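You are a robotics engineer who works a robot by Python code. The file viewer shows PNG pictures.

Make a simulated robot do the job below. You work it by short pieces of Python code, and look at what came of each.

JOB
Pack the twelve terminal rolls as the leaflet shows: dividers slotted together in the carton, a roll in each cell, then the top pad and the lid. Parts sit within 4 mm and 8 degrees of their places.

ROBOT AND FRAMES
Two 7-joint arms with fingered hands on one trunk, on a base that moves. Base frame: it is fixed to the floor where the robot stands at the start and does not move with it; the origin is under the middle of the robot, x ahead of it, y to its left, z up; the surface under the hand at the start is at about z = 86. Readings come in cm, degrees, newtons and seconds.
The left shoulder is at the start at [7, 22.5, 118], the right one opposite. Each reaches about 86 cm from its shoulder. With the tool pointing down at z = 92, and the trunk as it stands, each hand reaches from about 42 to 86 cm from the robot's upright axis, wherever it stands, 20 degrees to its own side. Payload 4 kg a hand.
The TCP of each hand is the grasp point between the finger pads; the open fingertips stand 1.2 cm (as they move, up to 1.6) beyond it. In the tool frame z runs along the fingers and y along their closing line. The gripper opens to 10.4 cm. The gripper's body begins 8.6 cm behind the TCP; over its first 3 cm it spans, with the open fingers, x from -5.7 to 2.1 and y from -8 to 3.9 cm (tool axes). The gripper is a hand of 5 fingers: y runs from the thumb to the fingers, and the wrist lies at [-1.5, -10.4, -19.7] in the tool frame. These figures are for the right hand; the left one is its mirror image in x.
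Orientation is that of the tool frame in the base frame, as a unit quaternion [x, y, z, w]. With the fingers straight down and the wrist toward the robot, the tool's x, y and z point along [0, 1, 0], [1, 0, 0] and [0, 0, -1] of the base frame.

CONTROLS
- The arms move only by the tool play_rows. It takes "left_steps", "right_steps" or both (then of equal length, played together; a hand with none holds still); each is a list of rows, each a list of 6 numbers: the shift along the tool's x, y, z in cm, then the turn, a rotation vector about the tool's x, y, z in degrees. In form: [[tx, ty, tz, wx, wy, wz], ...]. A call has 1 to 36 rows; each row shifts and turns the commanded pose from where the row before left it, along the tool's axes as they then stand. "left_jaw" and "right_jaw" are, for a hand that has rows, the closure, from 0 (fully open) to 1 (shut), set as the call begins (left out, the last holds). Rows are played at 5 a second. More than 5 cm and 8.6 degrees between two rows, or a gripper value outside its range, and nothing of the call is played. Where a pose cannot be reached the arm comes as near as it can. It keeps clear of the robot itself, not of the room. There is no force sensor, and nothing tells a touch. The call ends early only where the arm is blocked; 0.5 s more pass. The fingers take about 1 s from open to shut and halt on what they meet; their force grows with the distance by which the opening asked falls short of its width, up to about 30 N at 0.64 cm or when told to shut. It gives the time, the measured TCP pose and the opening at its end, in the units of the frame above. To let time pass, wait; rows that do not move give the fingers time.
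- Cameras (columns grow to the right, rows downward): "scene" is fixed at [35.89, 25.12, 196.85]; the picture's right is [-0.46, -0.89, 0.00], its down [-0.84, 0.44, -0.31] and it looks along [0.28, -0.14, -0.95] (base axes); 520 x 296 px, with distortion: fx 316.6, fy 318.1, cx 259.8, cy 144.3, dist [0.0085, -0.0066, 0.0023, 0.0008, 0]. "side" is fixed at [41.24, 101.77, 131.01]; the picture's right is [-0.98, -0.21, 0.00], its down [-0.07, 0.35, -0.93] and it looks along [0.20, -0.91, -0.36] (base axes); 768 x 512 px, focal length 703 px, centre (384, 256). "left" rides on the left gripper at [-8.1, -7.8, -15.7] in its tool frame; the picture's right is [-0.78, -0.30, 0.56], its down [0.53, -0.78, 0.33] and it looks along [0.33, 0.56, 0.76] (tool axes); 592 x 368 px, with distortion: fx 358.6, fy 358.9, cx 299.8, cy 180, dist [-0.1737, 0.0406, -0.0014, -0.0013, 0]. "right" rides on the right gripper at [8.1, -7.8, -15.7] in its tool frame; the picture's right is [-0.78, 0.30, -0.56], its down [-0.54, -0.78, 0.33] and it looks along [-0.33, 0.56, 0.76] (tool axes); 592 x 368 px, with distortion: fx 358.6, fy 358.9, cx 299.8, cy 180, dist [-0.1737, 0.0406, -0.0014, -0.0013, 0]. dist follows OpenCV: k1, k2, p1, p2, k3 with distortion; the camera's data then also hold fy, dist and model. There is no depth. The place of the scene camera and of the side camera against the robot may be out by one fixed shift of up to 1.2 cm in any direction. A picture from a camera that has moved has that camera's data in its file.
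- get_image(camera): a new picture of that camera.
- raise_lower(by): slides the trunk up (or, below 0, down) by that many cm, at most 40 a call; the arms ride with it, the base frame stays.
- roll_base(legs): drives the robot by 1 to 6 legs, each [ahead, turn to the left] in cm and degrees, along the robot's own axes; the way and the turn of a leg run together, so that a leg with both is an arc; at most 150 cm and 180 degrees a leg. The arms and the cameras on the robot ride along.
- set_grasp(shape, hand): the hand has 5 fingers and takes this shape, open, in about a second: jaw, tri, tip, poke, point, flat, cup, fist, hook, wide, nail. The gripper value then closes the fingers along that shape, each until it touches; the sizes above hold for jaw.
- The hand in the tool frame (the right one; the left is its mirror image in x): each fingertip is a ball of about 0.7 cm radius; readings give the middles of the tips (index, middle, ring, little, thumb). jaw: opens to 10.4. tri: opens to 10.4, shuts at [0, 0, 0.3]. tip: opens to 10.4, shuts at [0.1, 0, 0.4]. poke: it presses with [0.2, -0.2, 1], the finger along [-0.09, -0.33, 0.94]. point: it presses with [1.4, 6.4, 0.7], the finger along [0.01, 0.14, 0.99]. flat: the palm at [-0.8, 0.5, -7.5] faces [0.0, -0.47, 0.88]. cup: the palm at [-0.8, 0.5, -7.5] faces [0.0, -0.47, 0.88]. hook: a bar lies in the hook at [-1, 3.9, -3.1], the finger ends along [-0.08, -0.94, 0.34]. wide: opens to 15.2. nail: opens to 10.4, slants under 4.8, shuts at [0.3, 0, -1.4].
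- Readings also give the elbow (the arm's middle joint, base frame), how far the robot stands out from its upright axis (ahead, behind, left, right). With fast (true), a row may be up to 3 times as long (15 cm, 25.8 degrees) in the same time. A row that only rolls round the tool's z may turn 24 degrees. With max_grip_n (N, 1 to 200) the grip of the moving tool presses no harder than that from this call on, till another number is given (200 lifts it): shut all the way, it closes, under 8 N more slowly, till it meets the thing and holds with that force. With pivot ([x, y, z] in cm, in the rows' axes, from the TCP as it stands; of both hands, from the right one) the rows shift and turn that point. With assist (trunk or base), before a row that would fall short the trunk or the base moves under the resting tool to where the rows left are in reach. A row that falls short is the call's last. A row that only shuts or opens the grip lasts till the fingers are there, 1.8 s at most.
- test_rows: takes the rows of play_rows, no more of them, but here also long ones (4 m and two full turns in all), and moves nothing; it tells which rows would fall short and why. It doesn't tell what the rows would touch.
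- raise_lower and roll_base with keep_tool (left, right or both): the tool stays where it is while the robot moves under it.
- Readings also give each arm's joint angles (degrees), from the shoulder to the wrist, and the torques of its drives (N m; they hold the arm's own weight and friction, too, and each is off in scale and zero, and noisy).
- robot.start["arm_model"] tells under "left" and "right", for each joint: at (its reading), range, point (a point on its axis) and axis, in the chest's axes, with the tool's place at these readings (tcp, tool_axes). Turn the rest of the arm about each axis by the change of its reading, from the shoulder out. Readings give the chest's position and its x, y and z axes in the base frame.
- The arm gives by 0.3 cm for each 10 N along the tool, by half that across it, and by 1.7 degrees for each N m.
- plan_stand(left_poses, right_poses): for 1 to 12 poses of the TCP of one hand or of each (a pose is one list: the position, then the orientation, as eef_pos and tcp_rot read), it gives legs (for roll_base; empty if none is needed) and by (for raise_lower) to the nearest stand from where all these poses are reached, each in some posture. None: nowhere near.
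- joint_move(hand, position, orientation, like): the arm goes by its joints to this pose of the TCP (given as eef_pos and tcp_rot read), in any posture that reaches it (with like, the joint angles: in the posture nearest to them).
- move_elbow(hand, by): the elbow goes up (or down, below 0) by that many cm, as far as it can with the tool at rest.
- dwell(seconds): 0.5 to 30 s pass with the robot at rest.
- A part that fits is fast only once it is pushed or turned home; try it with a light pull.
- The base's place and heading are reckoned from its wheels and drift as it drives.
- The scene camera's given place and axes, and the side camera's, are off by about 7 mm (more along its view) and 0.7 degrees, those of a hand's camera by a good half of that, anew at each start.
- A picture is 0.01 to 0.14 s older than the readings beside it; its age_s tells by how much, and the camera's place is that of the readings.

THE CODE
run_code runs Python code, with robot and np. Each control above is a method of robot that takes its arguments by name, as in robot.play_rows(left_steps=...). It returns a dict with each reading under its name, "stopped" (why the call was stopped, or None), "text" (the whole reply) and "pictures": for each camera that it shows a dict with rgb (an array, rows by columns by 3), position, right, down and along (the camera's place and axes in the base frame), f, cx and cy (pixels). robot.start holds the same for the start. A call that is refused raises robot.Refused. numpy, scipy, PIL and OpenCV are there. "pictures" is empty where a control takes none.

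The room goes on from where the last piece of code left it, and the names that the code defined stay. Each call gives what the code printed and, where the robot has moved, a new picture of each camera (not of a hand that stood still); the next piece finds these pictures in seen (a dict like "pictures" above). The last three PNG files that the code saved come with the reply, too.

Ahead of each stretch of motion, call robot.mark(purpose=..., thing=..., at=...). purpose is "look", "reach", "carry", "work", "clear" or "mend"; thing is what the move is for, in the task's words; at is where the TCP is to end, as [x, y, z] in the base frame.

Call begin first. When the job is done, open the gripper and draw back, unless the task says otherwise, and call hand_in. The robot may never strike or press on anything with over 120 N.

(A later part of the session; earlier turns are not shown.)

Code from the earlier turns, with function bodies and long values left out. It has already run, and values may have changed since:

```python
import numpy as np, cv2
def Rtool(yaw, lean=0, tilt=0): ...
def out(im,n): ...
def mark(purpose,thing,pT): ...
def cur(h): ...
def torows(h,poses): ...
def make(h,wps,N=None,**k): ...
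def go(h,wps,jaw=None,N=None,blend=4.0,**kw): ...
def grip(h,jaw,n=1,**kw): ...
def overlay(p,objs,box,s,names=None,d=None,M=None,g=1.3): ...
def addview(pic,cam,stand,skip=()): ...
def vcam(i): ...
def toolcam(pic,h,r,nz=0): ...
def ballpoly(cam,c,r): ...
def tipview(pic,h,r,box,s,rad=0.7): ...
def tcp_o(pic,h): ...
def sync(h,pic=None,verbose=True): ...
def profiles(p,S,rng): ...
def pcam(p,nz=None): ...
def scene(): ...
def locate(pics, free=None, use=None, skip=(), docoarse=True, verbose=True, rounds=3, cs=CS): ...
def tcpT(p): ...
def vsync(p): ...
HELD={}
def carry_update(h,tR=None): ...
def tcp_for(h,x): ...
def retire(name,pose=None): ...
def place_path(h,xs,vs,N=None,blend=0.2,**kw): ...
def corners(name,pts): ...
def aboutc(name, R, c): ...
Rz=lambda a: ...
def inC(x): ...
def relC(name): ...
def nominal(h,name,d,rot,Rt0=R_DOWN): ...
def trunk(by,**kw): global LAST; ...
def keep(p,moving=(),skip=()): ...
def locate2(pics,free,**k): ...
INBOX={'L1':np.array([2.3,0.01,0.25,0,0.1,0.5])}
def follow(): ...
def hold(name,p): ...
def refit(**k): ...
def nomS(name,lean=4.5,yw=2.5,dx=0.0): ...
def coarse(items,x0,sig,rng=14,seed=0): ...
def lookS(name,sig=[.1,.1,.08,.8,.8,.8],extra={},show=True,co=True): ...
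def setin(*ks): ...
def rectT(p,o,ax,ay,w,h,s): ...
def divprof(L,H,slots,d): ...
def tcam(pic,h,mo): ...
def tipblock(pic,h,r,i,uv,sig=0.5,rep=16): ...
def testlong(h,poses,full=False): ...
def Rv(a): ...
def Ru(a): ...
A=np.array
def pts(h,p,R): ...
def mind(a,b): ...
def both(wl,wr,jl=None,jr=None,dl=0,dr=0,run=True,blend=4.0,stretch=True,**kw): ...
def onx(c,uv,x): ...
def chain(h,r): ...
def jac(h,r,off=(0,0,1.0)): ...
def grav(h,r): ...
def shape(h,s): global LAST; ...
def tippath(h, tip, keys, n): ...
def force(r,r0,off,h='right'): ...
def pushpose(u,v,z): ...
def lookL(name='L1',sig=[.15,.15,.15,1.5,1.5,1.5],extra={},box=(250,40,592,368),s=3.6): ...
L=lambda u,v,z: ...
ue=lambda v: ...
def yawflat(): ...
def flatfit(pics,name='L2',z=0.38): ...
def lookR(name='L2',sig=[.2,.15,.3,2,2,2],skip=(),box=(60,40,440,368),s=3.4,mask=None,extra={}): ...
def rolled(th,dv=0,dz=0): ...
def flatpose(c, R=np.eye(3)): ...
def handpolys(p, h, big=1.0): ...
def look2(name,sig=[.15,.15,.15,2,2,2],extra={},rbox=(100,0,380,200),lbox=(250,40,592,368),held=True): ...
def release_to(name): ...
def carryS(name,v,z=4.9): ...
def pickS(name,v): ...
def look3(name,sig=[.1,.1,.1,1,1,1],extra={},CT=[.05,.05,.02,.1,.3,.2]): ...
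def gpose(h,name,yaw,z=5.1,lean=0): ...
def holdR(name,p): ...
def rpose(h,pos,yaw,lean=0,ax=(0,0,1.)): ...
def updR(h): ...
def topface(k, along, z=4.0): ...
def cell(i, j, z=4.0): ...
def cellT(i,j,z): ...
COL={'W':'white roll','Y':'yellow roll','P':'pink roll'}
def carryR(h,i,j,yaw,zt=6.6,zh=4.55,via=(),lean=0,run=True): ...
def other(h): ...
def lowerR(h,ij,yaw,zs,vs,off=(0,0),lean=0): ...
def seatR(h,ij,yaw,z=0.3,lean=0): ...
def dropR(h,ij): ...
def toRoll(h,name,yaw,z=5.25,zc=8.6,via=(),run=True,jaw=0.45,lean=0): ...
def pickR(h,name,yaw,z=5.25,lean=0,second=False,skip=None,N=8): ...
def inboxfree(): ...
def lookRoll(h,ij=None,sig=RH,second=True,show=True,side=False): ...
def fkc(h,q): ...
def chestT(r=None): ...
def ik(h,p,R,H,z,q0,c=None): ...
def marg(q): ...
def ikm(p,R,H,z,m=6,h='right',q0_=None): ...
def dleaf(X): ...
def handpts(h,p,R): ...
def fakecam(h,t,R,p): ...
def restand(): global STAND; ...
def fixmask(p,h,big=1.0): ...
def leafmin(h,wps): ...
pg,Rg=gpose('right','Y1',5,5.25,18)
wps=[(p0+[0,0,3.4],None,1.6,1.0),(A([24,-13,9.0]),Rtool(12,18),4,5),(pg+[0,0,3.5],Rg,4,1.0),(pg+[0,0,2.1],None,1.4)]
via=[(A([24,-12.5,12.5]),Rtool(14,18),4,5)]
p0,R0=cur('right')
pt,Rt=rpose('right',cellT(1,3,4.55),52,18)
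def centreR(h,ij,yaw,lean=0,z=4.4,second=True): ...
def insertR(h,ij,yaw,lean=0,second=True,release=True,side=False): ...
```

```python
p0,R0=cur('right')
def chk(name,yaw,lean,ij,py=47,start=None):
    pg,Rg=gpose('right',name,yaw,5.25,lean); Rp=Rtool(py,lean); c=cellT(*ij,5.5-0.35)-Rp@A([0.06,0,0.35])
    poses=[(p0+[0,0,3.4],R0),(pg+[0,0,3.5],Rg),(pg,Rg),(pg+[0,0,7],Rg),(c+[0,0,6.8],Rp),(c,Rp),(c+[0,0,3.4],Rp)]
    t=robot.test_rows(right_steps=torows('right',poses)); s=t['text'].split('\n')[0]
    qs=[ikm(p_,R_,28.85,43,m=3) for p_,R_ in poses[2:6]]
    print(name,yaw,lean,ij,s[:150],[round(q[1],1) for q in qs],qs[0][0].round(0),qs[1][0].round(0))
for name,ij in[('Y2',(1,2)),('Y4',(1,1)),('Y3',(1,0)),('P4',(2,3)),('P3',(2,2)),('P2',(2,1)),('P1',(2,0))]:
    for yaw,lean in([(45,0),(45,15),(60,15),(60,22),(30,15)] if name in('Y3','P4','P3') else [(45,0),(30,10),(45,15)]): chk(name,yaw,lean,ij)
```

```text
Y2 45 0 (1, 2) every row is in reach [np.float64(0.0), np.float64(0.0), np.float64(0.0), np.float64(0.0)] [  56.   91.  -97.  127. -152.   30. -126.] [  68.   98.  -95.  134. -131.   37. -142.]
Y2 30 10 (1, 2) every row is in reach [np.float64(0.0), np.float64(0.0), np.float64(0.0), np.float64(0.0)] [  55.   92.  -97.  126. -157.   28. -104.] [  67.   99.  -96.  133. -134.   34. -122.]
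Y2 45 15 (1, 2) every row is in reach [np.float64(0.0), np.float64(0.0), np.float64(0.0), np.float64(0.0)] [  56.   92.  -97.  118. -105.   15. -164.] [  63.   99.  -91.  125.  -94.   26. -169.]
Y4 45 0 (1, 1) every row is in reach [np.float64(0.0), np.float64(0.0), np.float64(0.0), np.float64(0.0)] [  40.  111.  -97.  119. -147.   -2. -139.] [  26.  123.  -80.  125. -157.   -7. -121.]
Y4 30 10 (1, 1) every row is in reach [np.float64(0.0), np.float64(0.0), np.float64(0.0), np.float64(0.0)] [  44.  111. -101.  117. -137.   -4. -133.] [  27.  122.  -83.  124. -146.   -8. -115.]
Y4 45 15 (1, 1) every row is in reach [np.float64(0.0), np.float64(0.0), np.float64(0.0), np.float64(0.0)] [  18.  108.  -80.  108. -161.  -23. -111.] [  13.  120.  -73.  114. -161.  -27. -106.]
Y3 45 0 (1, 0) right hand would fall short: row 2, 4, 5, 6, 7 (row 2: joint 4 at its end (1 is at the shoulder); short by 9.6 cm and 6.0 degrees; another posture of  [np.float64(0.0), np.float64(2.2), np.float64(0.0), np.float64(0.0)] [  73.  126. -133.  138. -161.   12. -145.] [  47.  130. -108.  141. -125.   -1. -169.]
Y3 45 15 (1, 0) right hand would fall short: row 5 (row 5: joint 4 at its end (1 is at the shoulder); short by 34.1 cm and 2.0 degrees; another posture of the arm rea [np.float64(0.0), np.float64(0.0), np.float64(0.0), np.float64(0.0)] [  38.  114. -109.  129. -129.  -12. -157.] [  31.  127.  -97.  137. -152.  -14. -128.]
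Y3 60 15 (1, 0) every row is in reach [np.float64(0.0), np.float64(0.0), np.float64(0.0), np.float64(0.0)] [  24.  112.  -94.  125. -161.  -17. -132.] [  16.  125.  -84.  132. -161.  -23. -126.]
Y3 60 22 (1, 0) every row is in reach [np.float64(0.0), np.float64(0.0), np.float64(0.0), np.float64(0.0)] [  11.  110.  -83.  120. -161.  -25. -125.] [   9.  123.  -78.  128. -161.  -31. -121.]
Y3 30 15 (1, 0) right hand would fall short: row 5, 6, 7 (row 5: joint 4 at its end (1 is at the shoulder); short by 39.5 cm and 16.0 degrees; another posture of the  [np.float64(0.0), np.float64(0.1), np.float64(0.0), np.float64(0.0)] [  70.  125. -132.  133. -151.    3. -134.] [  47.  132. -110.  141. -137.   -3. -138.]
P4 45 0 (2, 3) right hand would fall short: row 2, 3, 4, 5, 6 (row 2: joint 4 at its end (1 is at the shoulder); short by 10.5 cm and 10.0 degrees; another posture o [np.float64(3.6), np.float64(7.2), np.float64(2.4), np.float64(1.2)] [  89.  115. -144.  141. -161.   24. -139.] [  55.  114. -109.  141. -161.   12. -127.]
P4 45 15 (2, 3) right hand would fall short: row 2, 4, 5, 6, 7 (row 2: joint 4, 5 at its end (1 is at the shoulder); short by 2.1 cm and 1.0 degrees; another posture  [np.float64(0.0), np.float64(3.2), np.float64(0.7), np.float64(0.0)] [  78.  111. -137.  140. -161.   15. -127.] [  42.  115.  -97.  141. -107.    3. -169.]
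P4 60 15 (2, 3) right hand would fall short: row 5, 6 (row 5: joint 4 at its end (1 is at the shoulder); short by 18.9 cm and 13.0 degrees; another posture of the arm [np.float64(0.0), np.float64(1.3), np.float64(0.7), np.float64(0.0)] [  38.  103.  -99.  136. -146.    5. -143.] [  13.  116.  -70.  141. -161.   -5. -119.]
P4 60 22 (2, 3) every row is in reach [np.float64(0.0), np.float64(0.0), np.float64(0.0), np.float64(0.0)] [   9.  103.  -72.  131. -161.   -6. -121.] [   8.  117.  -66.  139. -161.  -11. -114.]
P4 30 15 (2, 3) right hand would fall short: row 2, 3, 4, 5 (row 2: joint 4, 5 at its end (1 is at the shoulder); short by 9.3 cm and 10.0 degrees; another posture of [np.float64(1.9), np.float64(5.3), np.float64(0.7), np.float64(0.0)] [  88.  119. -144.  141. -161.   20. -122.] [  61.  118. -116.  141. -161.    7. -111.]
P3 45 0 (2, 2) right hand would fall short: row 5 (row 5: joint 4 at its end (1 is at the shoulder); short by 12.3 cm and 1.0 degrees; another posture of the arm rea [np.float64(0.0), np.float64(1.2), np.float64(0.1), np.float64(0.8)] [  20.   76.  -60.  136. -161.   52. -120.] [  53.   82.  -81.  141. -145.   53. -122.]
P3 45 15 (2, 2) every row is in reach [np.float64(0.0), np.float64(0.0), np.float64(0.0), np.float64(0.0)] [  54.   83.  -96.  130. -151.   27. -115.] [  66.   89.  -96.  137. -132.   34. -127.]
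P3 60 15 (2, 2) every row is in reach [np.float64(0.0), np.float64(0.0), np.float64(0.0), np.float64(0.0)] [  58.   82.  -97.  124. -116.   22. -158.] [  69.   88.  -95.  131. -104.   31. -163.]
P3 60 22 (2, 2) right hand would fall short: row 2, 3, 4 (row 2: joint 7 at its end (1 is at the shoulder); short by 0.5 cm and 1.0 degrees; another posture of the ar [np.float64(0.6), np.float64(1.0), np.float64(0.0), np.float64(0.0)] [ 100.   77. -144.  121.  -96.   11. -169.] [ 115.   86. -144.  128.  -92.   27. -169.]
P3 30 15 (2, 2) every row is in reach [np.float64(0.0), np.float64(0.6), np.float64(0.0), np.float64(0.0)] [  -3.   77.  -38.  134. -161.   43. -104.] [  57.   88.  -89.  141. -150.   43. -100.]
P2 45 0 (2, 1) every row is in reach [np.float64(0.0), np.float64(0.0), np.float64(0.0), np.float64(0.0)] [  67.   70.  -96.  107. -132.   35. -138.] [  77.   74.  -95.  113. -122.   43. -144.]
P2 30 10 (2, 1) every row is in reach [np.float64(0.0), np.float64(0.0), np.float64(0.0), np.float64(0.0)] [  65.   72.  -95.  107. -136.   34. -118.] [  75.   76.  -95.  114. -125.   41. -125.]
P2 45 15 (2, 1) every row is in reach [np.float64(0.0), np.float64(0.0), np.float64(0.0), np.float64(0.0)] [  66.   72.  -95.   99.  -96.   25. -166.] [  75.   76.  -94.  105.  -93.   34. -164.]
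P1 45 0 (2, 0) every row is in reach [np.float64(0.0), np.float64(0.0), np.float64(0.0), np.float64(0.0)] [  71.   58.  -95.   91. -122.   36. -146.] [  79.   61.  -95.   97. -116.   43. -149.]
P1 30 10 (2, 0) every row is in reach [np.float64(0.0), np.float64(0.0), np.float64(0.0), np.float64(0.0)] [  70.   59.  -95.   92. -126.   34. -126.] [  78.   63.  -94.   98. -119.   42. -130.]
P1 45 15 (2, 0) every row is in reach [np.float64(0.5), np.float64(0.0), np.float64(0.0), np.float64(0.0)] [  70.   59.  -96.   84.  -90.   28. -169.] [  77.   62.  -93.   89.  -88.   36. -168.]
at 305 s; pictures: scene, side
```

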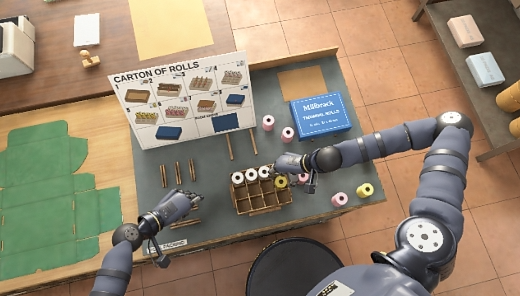

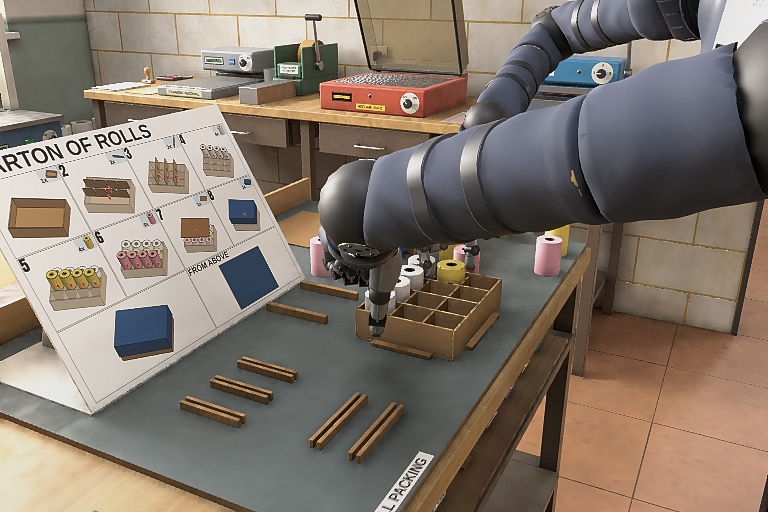

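```python
for name in('Y4','Y3','P4'):
    for yaw,lean in[(0,0),(15,0),(30,0),(20,-10),(45,-10),(60,0),(75,0),(70,10),(85,0),(85,10),(0,15),(-30,0)]:
        pg,Rg=gpose('right',name,yaw,5.25,lean); qs=[ikm(pg+[0,0,z],Rg,28.85,43,m=3) for z in(0,7)]
        if max(q[1] for q in qs)<0.3: print(name,yaw,lean,[round(float(q[1]),1) for q in qs],qs[0][0].round(0),qs[1][0].round(0))
toRoll('right','Y2',40,jaw=None,lean=6)
p=pickR('right','Y2',40,lean=6)
carryR('right',1,2,47,zt=7.0,lean=6)
x=lookRoll('right',(1,2))
```

```text
Y4 0 0 [0.0, 0.0] [ 100.  123. -138.  132. -161.   45. -110.] [  61.  121. -101.  139. -156.   41.  -96.]
Y4 15 0 [0.0, 0.0] [  81.  118. -126.  128. -161.   28. -113.] [  60.  123. -101.  135. -147.   27. -117.]
Y4 30 0 [0.0, 0.0] [  62.  114. -113.  124. -161.   12. -119.] [  50.  123.  -94.  130. -128.   12. -145.]
Y4 20 -10 [0.0, 0.0] [  98.  122. -137.  132. -161.   40. -131.] [  59.  121. -100.  139. -158.   36. -116.]
Y4 45 -10 [0.0, 0.0] [  65.  115. -116.  125. -161.   12. -138.] [  47.  123.  -93.  132. -139.   10. -151.]
Y4 60 0 [0.0, 0.0] [  19.  110.  -80.  114. -161.  -15. -132.] [  14.  122.  -72.  120. -161.  -20. -126.]
Y4 75 0 [0.0, 0.0] [  -4.  111.  -61.  109. -161.  -26. -140.] [   0.  123.  -63.  114. -161.  -31. -135.]
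Y4 70 10 [0.0, 0.0] [ -17.  112.  -51.  103. -161.  -35. -128.] [  -8.  122.  -57.  109. -161.  -39. -123.]
Y4 85 0 [0.0, 0.0] [ -18.  113.  -51.  105. -161.  -33. -145.] [  -9.  124.  -57.  111. -161.  -38. -141.]
Y4 85 10 [0.0, 0.0] [ -35.  116.  -38.   98. -161.  -43. -136.] [ -22.  126.  -48.  104. -161.  -48. -133.]
Y4 0 15 [0.0, 0.0] [  83.  121. -129.  125. -161.   20.  -96.] [  65.  126. -107.  132. -145.   19. -103.]
Y3 75 0 [0.0, 0.0] [  31.  114.  -99.  131. -161.   -9. -154.] [  20.  127.  -86.  138. -161.  -16. -148.]
Y3 70 10 [0.0, 0.0] [  15.  112.  -85.  126. -161.  -17. -140.] [  11.  126.  -79.  133. -161.  -23. -135.]
Y3 85 0 [0.0, 0.0] [  12.  113.  -83.  129. -161.  -15. -158.] [   9.  127.  -77.  136. -161.  -21. -153.]
Y3 85 10 [0.0, 0.0] [ -13.  114.  -61.  123. -161.  -24. -147.] [  -6.  128.  -65.  130. -161.  -30. -143.]
P4 85 10 [0.0, 0.0] [ -27.  110.  -36.  133. -161.   -5. -139.] [ -12.  123.  -46.  141. -161.  -12. -132.]
right t 307.1 at [  6.71 -23.     7.33] rot [ 5.98  0.   40.15] err [ 0.33 -0.19 -0.01] [-0.01 -0.01  0.15] w 4.92 elbow [-11. -57.  43.] q [55.5, 93.9, -92.5, 127.9, -141.2, 27.4, -127.7]  
right nz [-0.11 -0.03 -0.1  -0.11  0.18  0.11] {'C': (200, 0.13), 'L1': (32, 0.18), 'L2': (65, 0.12), 'S2': (56, 0.16), 'S3': (13, 0.17), 'W4': (108, 0.76), 'Y1': (108, 0.72), 'P1': (117, 0.3), 'P2': (148, 0.22), 'P3': (149, 0.41), 'Y2': (139, 0.28)}
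  Y2 [  6.31 -22.76   0.     0.     0.     0.09] +- [0.01 0.01 0.   0.   0.   0.  ]
seen TCP [  6.43 -22.97   7.34] [ 5.93  0.01 39.85] minus cmd [ 0.05 -0.15  0.  ] [-0.06 -0.04 -0.15]
right t 308.2 at [  6.43 -22.93   5.37] rot [ 5.98  0.   40.15] err [ 0.06 -0.1   0.13] [-0.01 -0.01  0.15] w 4.92 elbow [-10. -56.  42.] q [54.1, 91.6, -94.4, 126.2, -148.1, 26.3, -122.1]  
right t 309.7 at [  6.41 -22.93   5.39] rot [ 5.98  0.   40.15] err [ 0.04 -0.1   0.15] [-0.01 -0.01  0.15] w 3.4 elbow [-10. -56.  42.] q [54.1, 91.7, -94.4, 126.2, -148.1, 26.3, -122.2]  
right nz [-0.19  0.03 -0.07 -0.19  0.21  0.18] {'C': (209, 0.13), 'L1': (22, 0.14), 'L2': (49, 0.12), 'S2': (53, 0.16), 'S3': (8, 0.3), 'W4': (70, 0.77), 'Y1': (84, 0.92), 'P1': (114, 0.26), 'P2': (146, 0.17), 'P3': (170, 0.47), 'Y2': (125, 0.32)}
  Y2 [  6.25 -22.81  -0.    -0.12   0.21   0.09] +- [0.02 0.02 0.03 0.19 0.2  0.  ]
in hand [-0.62 -0.02  5.41] axis tilt deg (x,y) [5.8 0.2]
seen TCP [  6.23 -22.75   5.45] [ 5.85  0.01 39.89] minus cmd [-0.14  0.08  0.21] [-0.12 -0.09 -0.11]
[-0.03, 2.26, 0.38] [0.04, -2.65, 0.28] 
right t 312.8 at [ 0.24 -2.34 10.07] rot [ 5.86 -0.17 47.25] err [ 0.22 -0.04  0.07] [-0.01  0.08  0.25] w 3.35 elbow [  1. -43.  33.] q [61.3, 57.5, -88.6, 132.5, -149.1, 61.6, -110.2]  
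in hand [-0.63 -0.01  5.38] axis tilt deg (x,y) [ 5.9 -0.5]
seen TCP [-0.02 -2.26  9.92] [ 5.97 -0.3  47.22] minus cmd [-0.03  0.03 -0.08] [0.16 0.08 0.22]
seen TCP [-2.46 21.48 11.96] [  0.01 -17.86 -59.46] minus cmd [-0.01 -0.05  0.  ] [ 0.03 -0.02  0.05]
right [-0.1  -0.01  0.05 -0.11  0.06  0.08] {'C': 0.13, 'L1': 0.09, 'L2': 0.07, 'S1': 0.07, 'S2': 0.06, 'S3': 0.06, 'W1': 0.18, 'W2': 0.15, 'W3': 0.18, 'Y1': 0.57, 'P2': 0.21, 'Y2': 0.37}
left [ 0.06 -0.09 -0.06  0.08  0.08  0.13] {'C': 0.2, 'L1': 0.1, 'L2': 0.08, 'S1': 0.07, 'S2': 0.22, 'S3': 0.16, 'W1': 0.18, 'W2': 0.17, 'W3': 0.16, 'W4': 0.19, 'Y1': 0.24, 'P1': 0.19, 'P2': 0.14, 'P3': 0.27, 'Y2': 0.12}
C [ 0.08 -0.05  0.15]
Y2 from cell middle [-0.03  0.08] z 4.5 tilt [ 0.7 -0.5] cell [4.23 4.27]
at 313 s; pictures: scene, right, side, a.png, b.png
```

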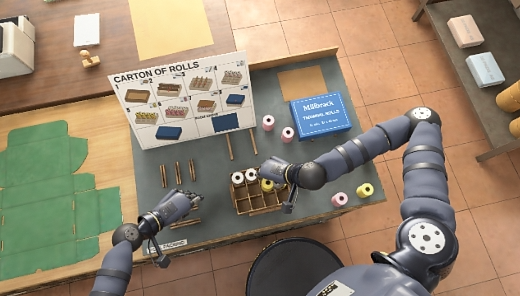

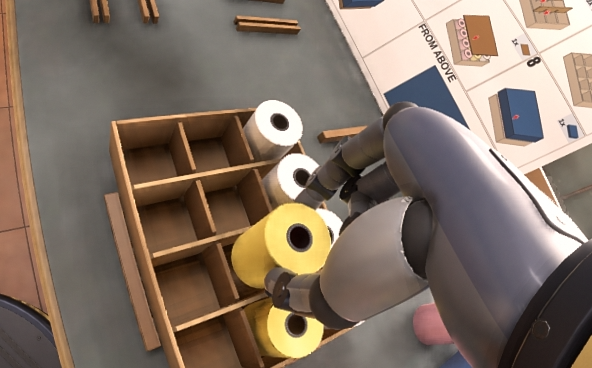

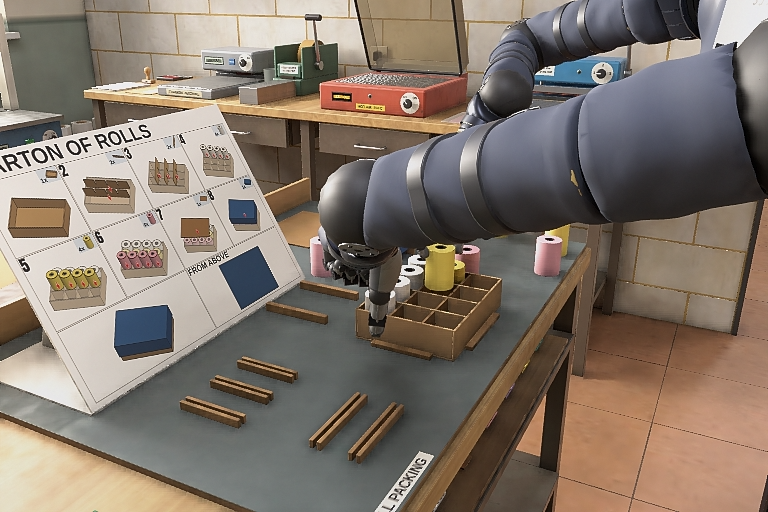

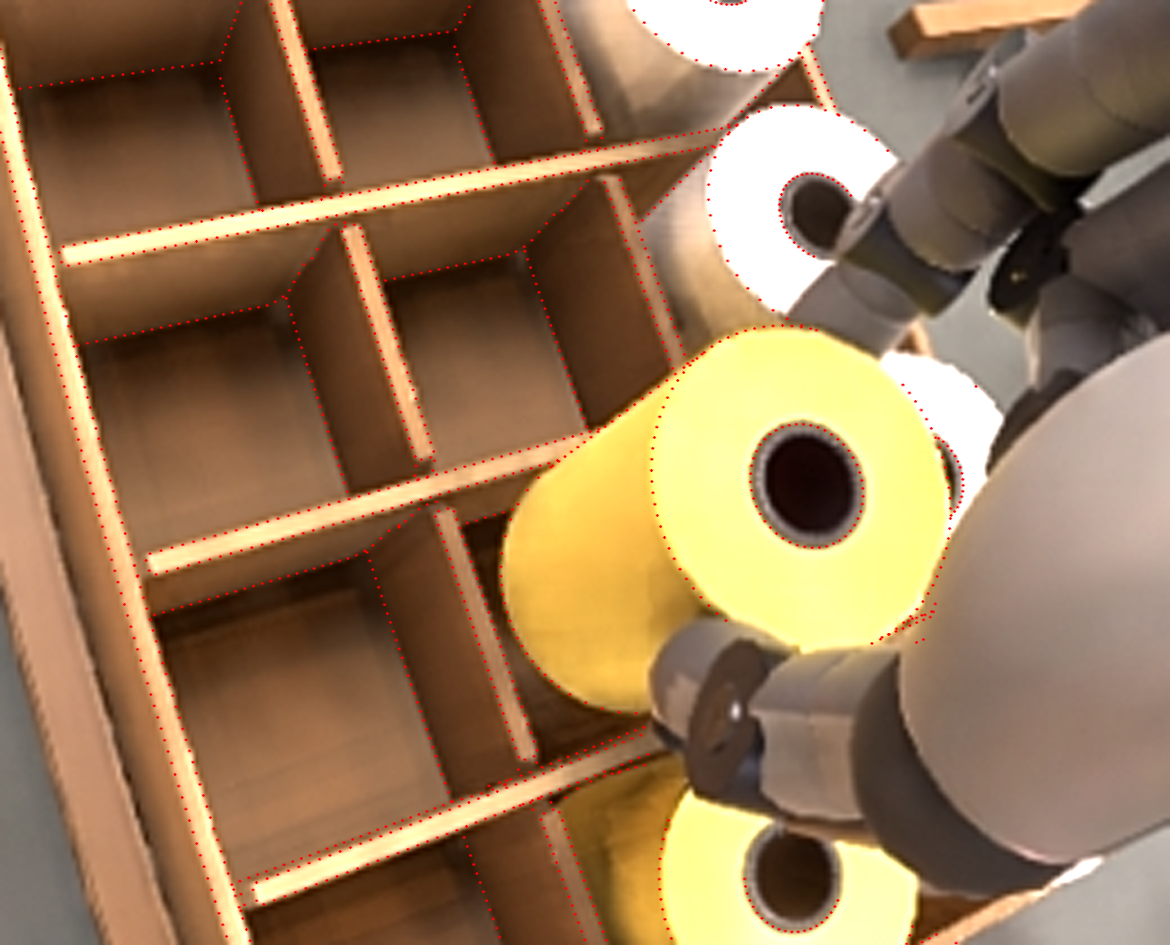

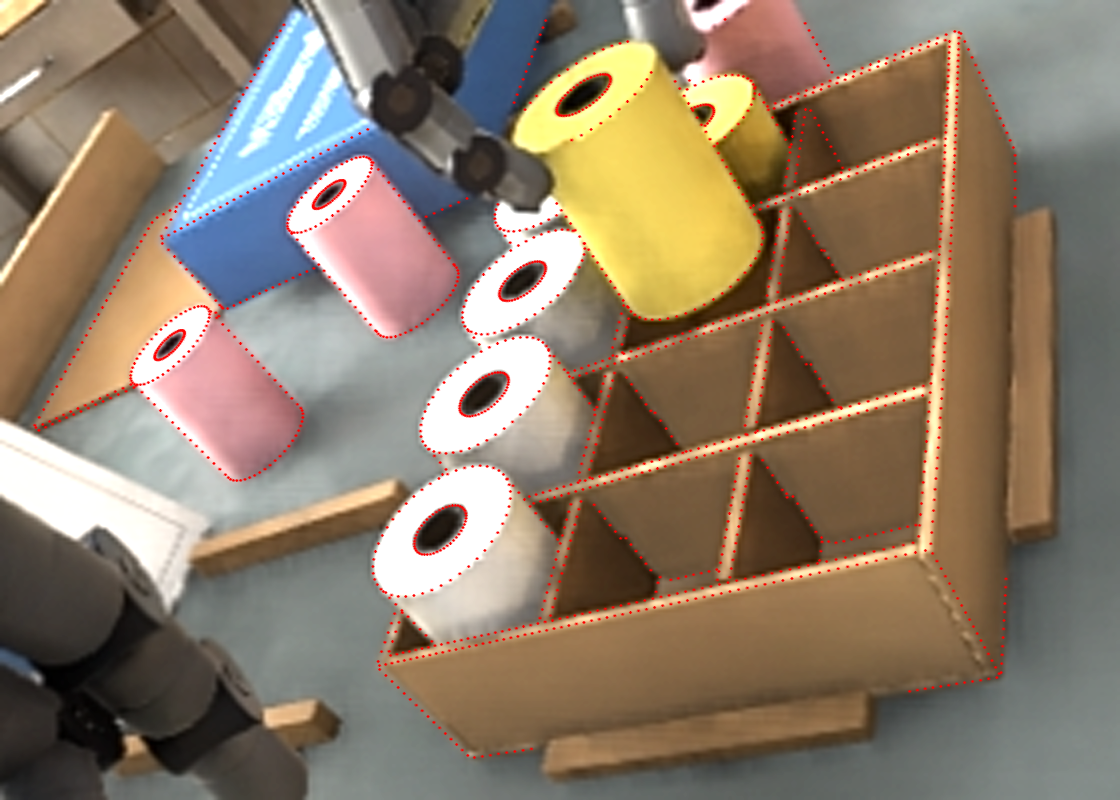

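```python
if insertR('right',(1,2),47,lean=6):
    if toRoll('right','Y4',15,jaw=None,lean=4,run=False,zc=8.8): toRoll('right','Y4',15,jaw=None,lean=4,zc=8.8)
```

```text
right t 314.2 at [ 0.21 -2.42  8.78] rot [ 6.03  0.44 47.44] err [ 0.14 -0.13  0.06] [0.16 0.05 0.44] w 3.35 elbow [  1. -43.  33.] q [60.2, 57.1, -89.1, 131.0, -149.7, 60.4, -110.5]  
in hand [-0.65 -0.    5.38] axis tilt deg (x,y) [ 6.2 -0.6]
seen TCP [ 0.08 -2.34  8.72] [ 6.17  0.39 47.27] minus cmd [ 0.01 -0.05  0.01] [0.3  0.11 0.27]
seen TCP [-2.46 21.47 11.96] [ -0.01 -17.86 -59.44] minus cmd [-0.   -0.01  0.01] [-0.01  0.01  0.01]
right [-0.02 -0.01 -0.02 -0.07  0.07  0.1 ] {'C': 0.14, 'L1': 0.06, 'L2': 0.07, 'S1': 0.07, 'S2': 0.05, 'S3': 0.09, 'W1': 0.17, 'W2': 0.14, 'W3': 0.66, 'Y1': 0.41, 'P2': 0.17, 'Y2': 0.37}
left [ 0.07 -0.1  -0.05  0.07  0.09  0.11] {'C': 0.2, 'L1': 0.09, 'L2': 0.09, 'S1': 0.07, 'S2': 0.2, 'S3': 0.17, 'W1': 0.18, 'W2': 0.15, 'W3': 0.14, 'W4': 0.03, 'Y1': 0.25, 'P1': 0.19, 'P2': 0.13, 'P3': 0.22, 'Y2': 0.11}
C [ 0.08 -0.07  0.19]
Y2 from cell middle [ 0.02 -0.02] z 3.31 tilt [ 0.1 -0.1] cell [4.24 4.27]
right t 315.5 at [ 0.16 -2.39  5.72] rot [ 5.87  0.78 46.79] err [ 0.09 -0.08  0.02] [-0.36 -0.08 -0.21] w 3.34 elbow [  1. -42.  32.] q [56.7, 55.3, -90.3, 127.7, -154.2, 58.8, -109.1]  
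in hand [-0.63  0.    5.35] axis tilt deg (x,y) [ 6.  -0.8]
seen TCP [ 0.02 -2.23  5.66] [ 5.95  0.76 46.75] minus cmd [-0.05  0.07 -0.03] [-0.29 -0.04 -0.24]
seen TCP [-2.48 21.48 12.  ] [ -0.02 -17.82 -59.43] minus cmd [-0.02  0.01  0.04] [0.03 0.03 0.01]
C [ 0.08 -0.07  0.17]
Y2 from cell middle [-0.06  0.08] z 0.28 tilt [-0. -0.] cell [4.24 4.27]
right t 317.0 at [ 0.17 -2.4   5.74] rot [ 5.87  0.78 46.79] err [ 0.15 -0.17  0.07] [-0.07 -0.05  0.03] w 4.99 elbow [  1. -42.  32.] q [56.7, 55.3, -90.3, 127.7, -154.2, 58.8, -109.1]  
14 rows: every row is in reach
right t 320.3 at [  3.81 -39.44   7.55] rot [ 4.13 -0.09 15.35] err [ 0.28 -0.15  0.2 ] [ 0.15 -0.05  0.35] w 5.0 elbow [-25. -61.  48.] q [68.6, 118.7, -114.3, 128.8, -154.9, 21.0, -112.8]
at 320 s; pictures: scene, right, side, a.png, b.png
```

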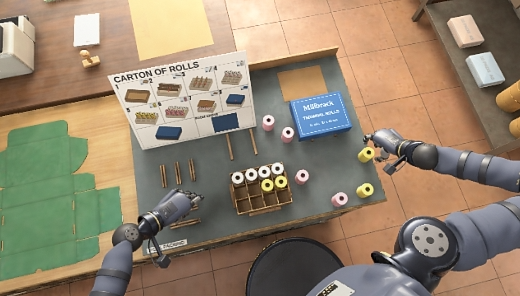

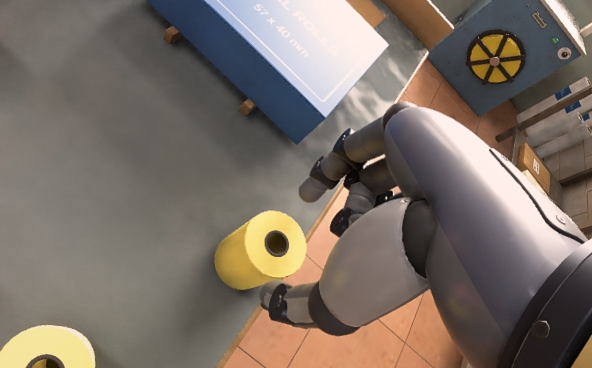

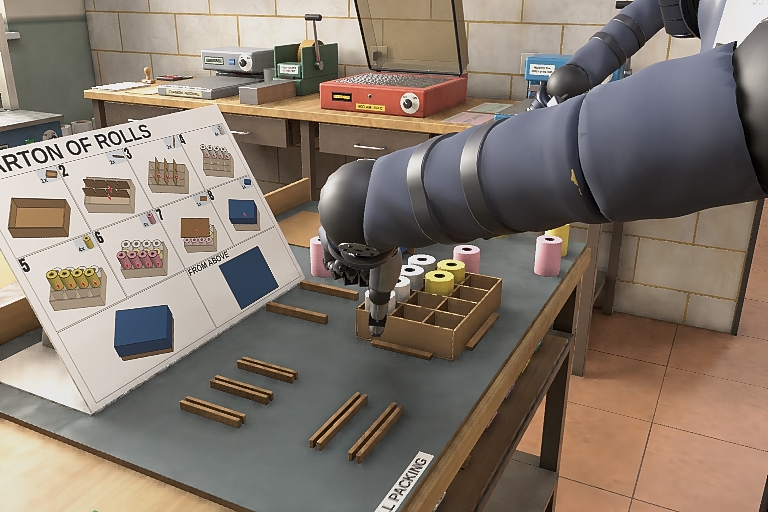

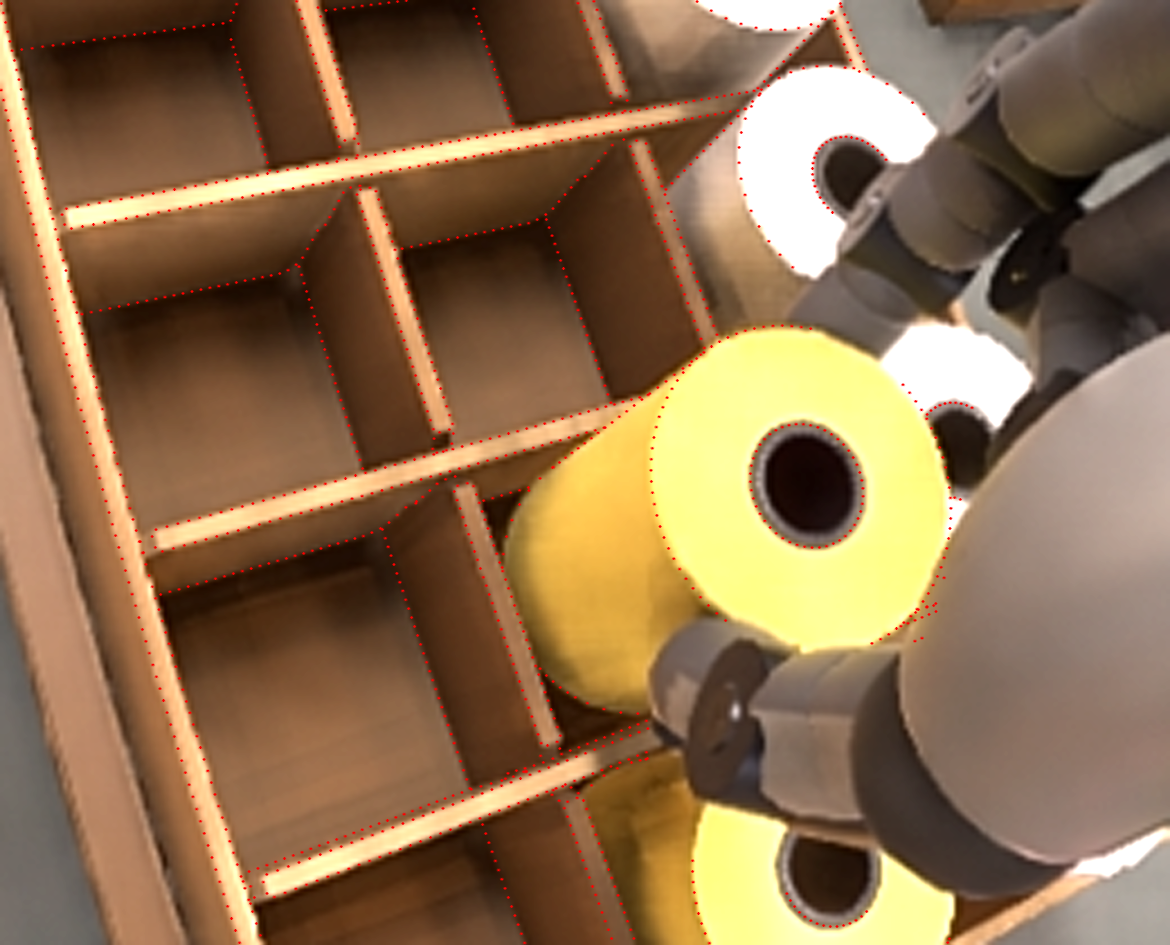

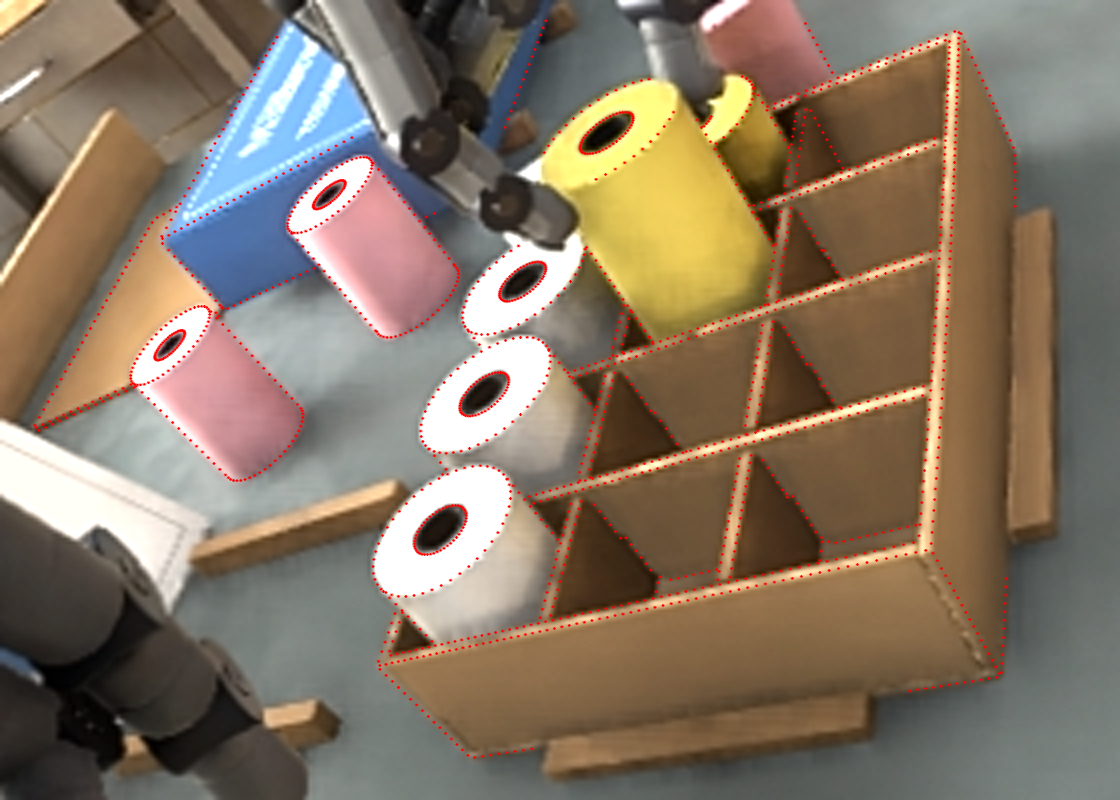

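```python
p=pickR('right','Y4',15,lean=4,skip=('pad',))
KEEP_EDGE=p
if carryR('right',1,1,47,zt=7.0,lean=4,run=False,via=[(A([5,-20,12.4]),Rtool(32,4),4,5)]):
    carryR('right',1,1,47,zt=7.0,lean=4,via=[(A([5,-20,12.4]),Rtool(32,4),4,5)])
    INBOX['S2'][1]-=0.06; follow()
    x=lookRoll('right',(1,1))
```

```text
right nz [-0.03  0.23 -0.12 -0.05  0.08  0.17] {'Y3': (45, 0.6), 'Y4': (141, 0.31), 'lid': (218, 0.14)}
  Y4 [  3.53 -39.18   0.     0.     0.     0.09] +- [0.01 0.01 0.   0.   0.   0.  ]
seen TCP [  3.67 -39.45   7.47] [ 4.07 -0.08 15.09] minus cmd [ 0.13 -0.17  0.13] [ 0.09 -0.06  0.09]
right t 321.4 at [  3.72 -39.21   5.23] rot [ 4.05 -0.01 15.36] err [ 0.17  0.05 -0.02] [0.05 0.01 0.36] w 5.0 elbow [-25. -61.  44.] q [81.6, 118.1, -127.3, 126.1, -156.6, 22.8, -116.3]  
right t 322.9 at [  3.7  -39.2    5.26] rot [ 4.05 -0.01 15.36] err [0.15 0.07 0.01] [0.05 0.01 0.36] w 3.31 elbow [-25. -61.  44.] q [81.6, 118.1, -127.3, 126.2, -156.6, 22.7, -116.2]  
right nz [-0.1   0.07 -0.18 -0.08 -0.04  0.18] {'Y3': (47, 0.14), 'Y4': (125, 0.25), 'lid': (195, 0.1)}
  Y4 [  3.33 -39.22   0.02  -0.04   0.31   0.09] +- [0.02 0.02 0.03 0.19 0.2  0.  ]
in hand [-0.37 -0.08  5.24] axis tilt deg (x,y) [4.  0.4]
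seen TCP [  3.4  -39.2    5.27] [ 4.09 -0.05 15.03] minus cmd [-0.15  0.06  0.02] [ 0.1  -0.03  0.03]
[-0.03, 2.42, 0.4] [-0.04, -2.68, 0.28] 
19 rows: every row is in reach
right t 327.0 at [0.38 2.18 9.6 ] rot [ 3.95 -0.04 47.06] err [ 0.3  0.  -0.2] [-0.3   0.15  0.06] w 3.4 elbow [  5. -37.  36.] q [72.6, 46.6, -100.3, 126.3, -149.4, 63.2, -101.8]  
in hand [-0.36 -0.06  5.25] axis tilt deg (x,y) [ 4.1 -0.3]
seen TCP [0.27 2.26 9.53] [ 4.08 -0.05 47.01] minus cmd [ 0.19  0.08 -0.27] [-0.21  0.24  0.01]
seen TCP [-2.48 21.44 12.  ] [ -0.01 -17.81 -59.41] minus cmd [ 0.   -0.04 -0.  ] [ 0.02 -0.    0.02]
right [-0.1   0.1   0.03 -0.05 -0.05  0.15] {'C': 0.09, 'L1': 0.08, 'L2': 0.08, 'S1': 0.06, 'S2': 0.16, 'S3': 0.06, 'W1': 0.24, 'W2': 0.14, 'W4': 0.18, 'Y1': 0.21, 'P2': 0.25, 'Y2': 0.5, 'Y4': 0.31}
left [ 0.05  0.04 -0.12  0.02 -0.02  0.08] {'C': 0.2, 'L1': 0.09, 'L2': 0.08, 'S1': 0.11, 'S2': 0.2, 'S3': 0.23, 'W1': 0.2, 'W2': 0.12, 'W4': 0.18, 'Y1': 0.15, 'P1': 0.2, 'P2': 0.11, 'P3': 0.24, 'Y2': 0.18, 'Y4': 0.11}
C [ 0.08 -0.08  0.24]
Y4 from cell middle [0.17 0.09] z 4.27 tilt [ 0.2 -0.2] cell [4.25 4.24]
at 327 s; pictures: scene, right, side, a.png, b.png
```

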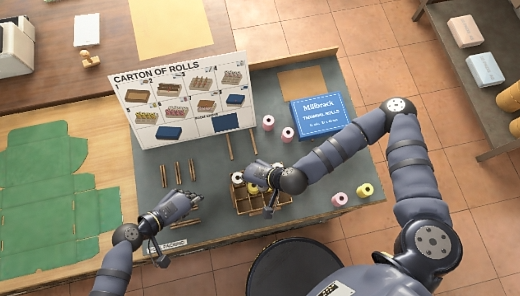

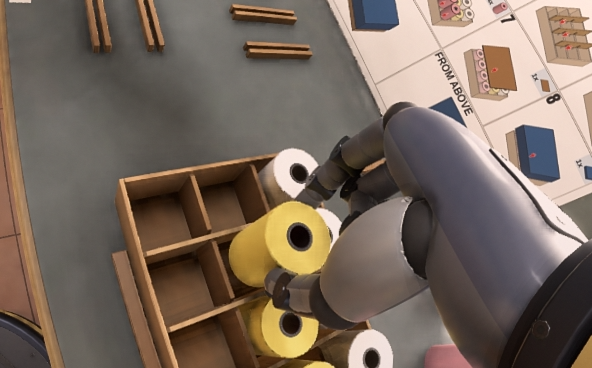

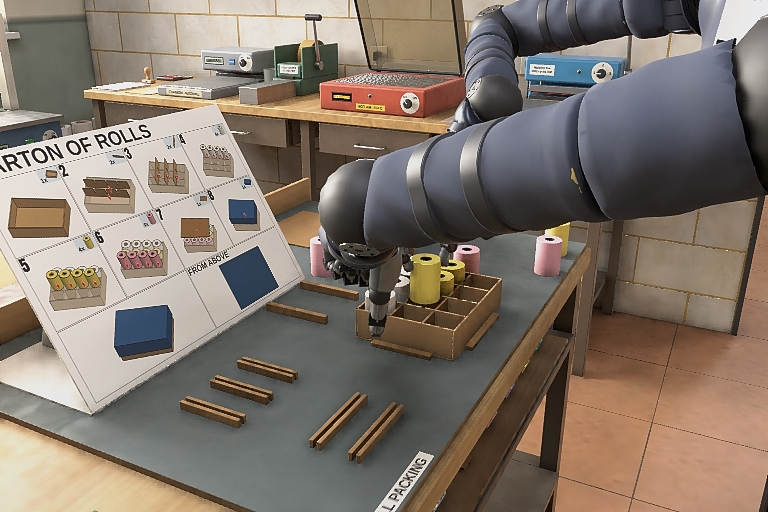

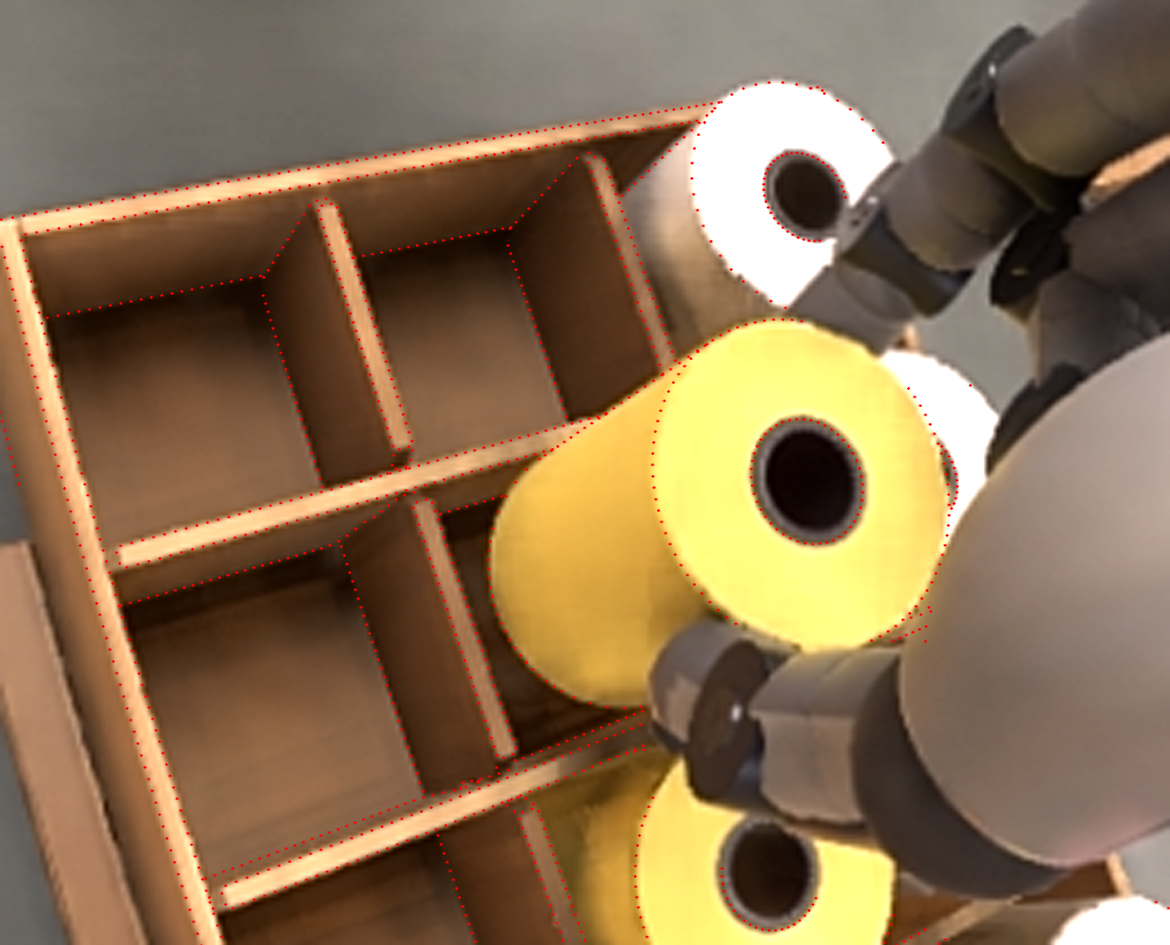

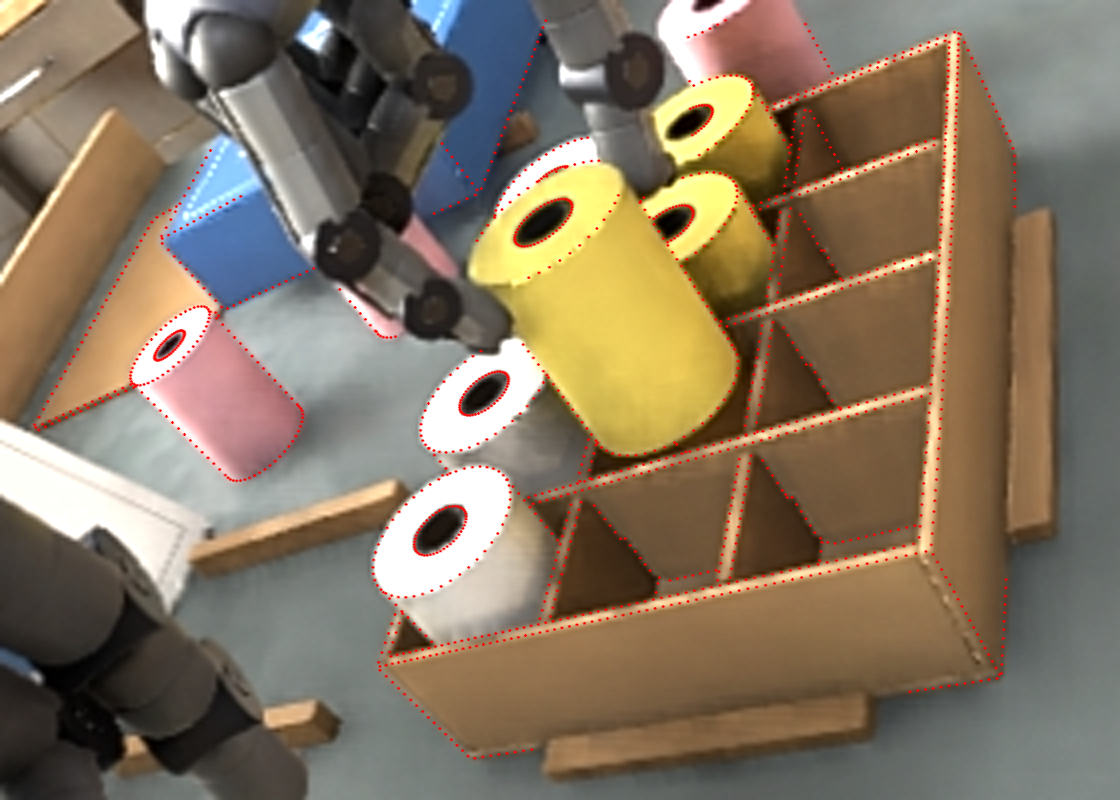

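```python
def insertR(h,ij,yaw,lean=0,second=True,release=True,side=False):
    name=HELD[h][0]; d0=HELD[h][1].copy()
    for it in range(2):
        c,w=cell(*ij); e=relC(name)[:2]-c
        if (abs(e)<(w-4.01)/2+(0.0 if it==0 else 0.03)).all(): break
        centreR(h,ij,yaw,lean,z=min(4.42,max(relC(name)[2],4.3)),second=second)
    lowerR(h,ij,yaw,[min(4.35,relC(name)[2]-0.05),3.3],[0.15,0.35],lean=lean)
    x=lookRoll(h,ij,second=second,side=side)
    if abs(x[2]-3.3)>0.3 or max(abs(x[3:5]))>2.5 or np.linalg.norm(HELD[h][1]-d0)>0.2: print('NOT ENTERED'); return False
    seatR(h,ij,yaw,z=0.28,lean=lean)
    x=lookRoll(h,ij,second=second,show=False,side=side)
    if x[2]>0.6: print('NOT DOWN'); return False
    if release:
        p0,R0=cur(h); mark('clear',COL[name[0]],p0+[0,0,3]); grip(h,0.52); dropR(h,ij)
    return True
ok=insertR('right',(1,1),47,lean=4)
```

```text
right t 327.8 at [0.24 2.12 9.7 ] rot [ 4.01 -0.14 47.05] err [ 0.11 -0.06  0.14] [ 0.21 -0.36  0.05] w 3.22 elbow [  5. -37.  36.] q [72.5, 46.7, -100.2, 126.8, -149.5, 63.5, -101.6]  
in hand [-0.31 -0.01  5.29] axis tilt deg (x,y) [3.9 0.2]
seen TCP [0.08 2.19 9.64] [ 4.14 -0.12 46.98] minus cmd [-0.05  0.01  0.08] [ 0.29 -0.26 -0.02]
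seen TCP [-2.48 21.44 12.  ] [  0.   -17.79 -59.41] minus cmd [-0. -0.  0.] [ 0.02 -0.    0.  ]
C [ 0.09 -0.09  0.23]
Y4 from cell middle [-0.03  0.11] z 4.34 tilt [0.1 0.2] cell [4.25 4.24]
right t 328.9 at [0.14 2.1  8.6 ] rot [ 4.11 -0.08 47.06] err [0.05 0.02 0.  ] [0.06 0.25 0.06] w 3.39 elbow [  4. -37.  35.] q [71.3, 46.5, -100.7, 125.9, -151.1, 62.7, -101.3]  
in hand [-0.34 -0.09  5.25] axis tilt deg (x,y) [4. 1.]
seen TCP [0.1  2.14 8.67] [ 4.22 -0.04 46.99] minus cmd [0.01 0.06 0.07] [ 0.1   0.37 -0.01]
seen TCP [-2.46 21.44 11.99] [ -0.   -17.79 -59.42] minus cmd [ 0.02  0.   -0.  ] [-0.01  0.   -0.01]
right [-0.09  0.07  0.07 -0.   -0.03  0.13] {'C': 0.11, 'L1': 0.05, 'L2': 0.06, 'S1': 0.07, 'S2': 0.08, 'S3': 0.07, 'W1': 0.17, 'W2': 0.67, 'W4': 0.27, 'Y1': 0.19, 'P2': 0.31, 'Y2': 0.37, 'Y4': 0.29}
left [ 0.03  0.03 -0.11  0.01 -0.01  0.1 ] {'C': 0.19, 'L1': 0.06, 'L2': 0.09, 'S1': 0.07, 'S2': 0.2, 'S3': 0.1, 'W1': 0.18, 'W2': 0.21, 'W3': 0.07, 'W4': 0.14, 'Y1': 0.17, 'P1': 0.19, 'P3': 0.27, 'Y2': 0.25, 'Y4': 0.14}
C [ 0.1  -0.08  0.21]
Y4 from cell middle [-0.07 -0.02] z 3.41 tilt [-0.5  0.8] cell [4.25 4.24]
right t 330.4 at [0.17 1.88 5.63] rot [ 3.53 -0.93 47.03] err [ 0.08 -0.24  0.09] [-0.32 -0.29  0.02] w 3.41 elbow [  4. -37.  34.] q [67.4, 45.5, -103.0, 122.8, -158.1, 60.5, -99.0]  
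in hand [-0.28 -0.12  5.2 ] axis tilt deg (x,y) [3.4 1. ]
seen TCP [0.1  2.   5.49] [ 3.42 -0.87 46.89] minus cmd [ 0.01 -0.12 -0.04] [-0.44 -0.34 -0.12]
seen TCP [-2.5  21.47 12.  ] [ -0.04 -17.8  -59.4 ] minus cmd [-0.04  0.03  0.01] [-0.03  0.03  0.01]
C [ 0.07 -0.07  0.21]
Y4 from cell middle [-0.02 -0.15] z 0.29 tilt [-0.1  0.1] cell [4.25 4.27]
right t 331.9 at [0.21 1.85 5.36] rot [ 3.43 -0.98 46.93] err [ 0.12 -0.15 -0.14] [ 0.08 -0.06  0.04] w 4.94 elbow [  4. -37.  34.] q [67.3, 45.6, -103.0, 122.9, -158.2, 60.4, -99.0]
at 332 s; pictures: scene, right, side, a.png, b.png
```

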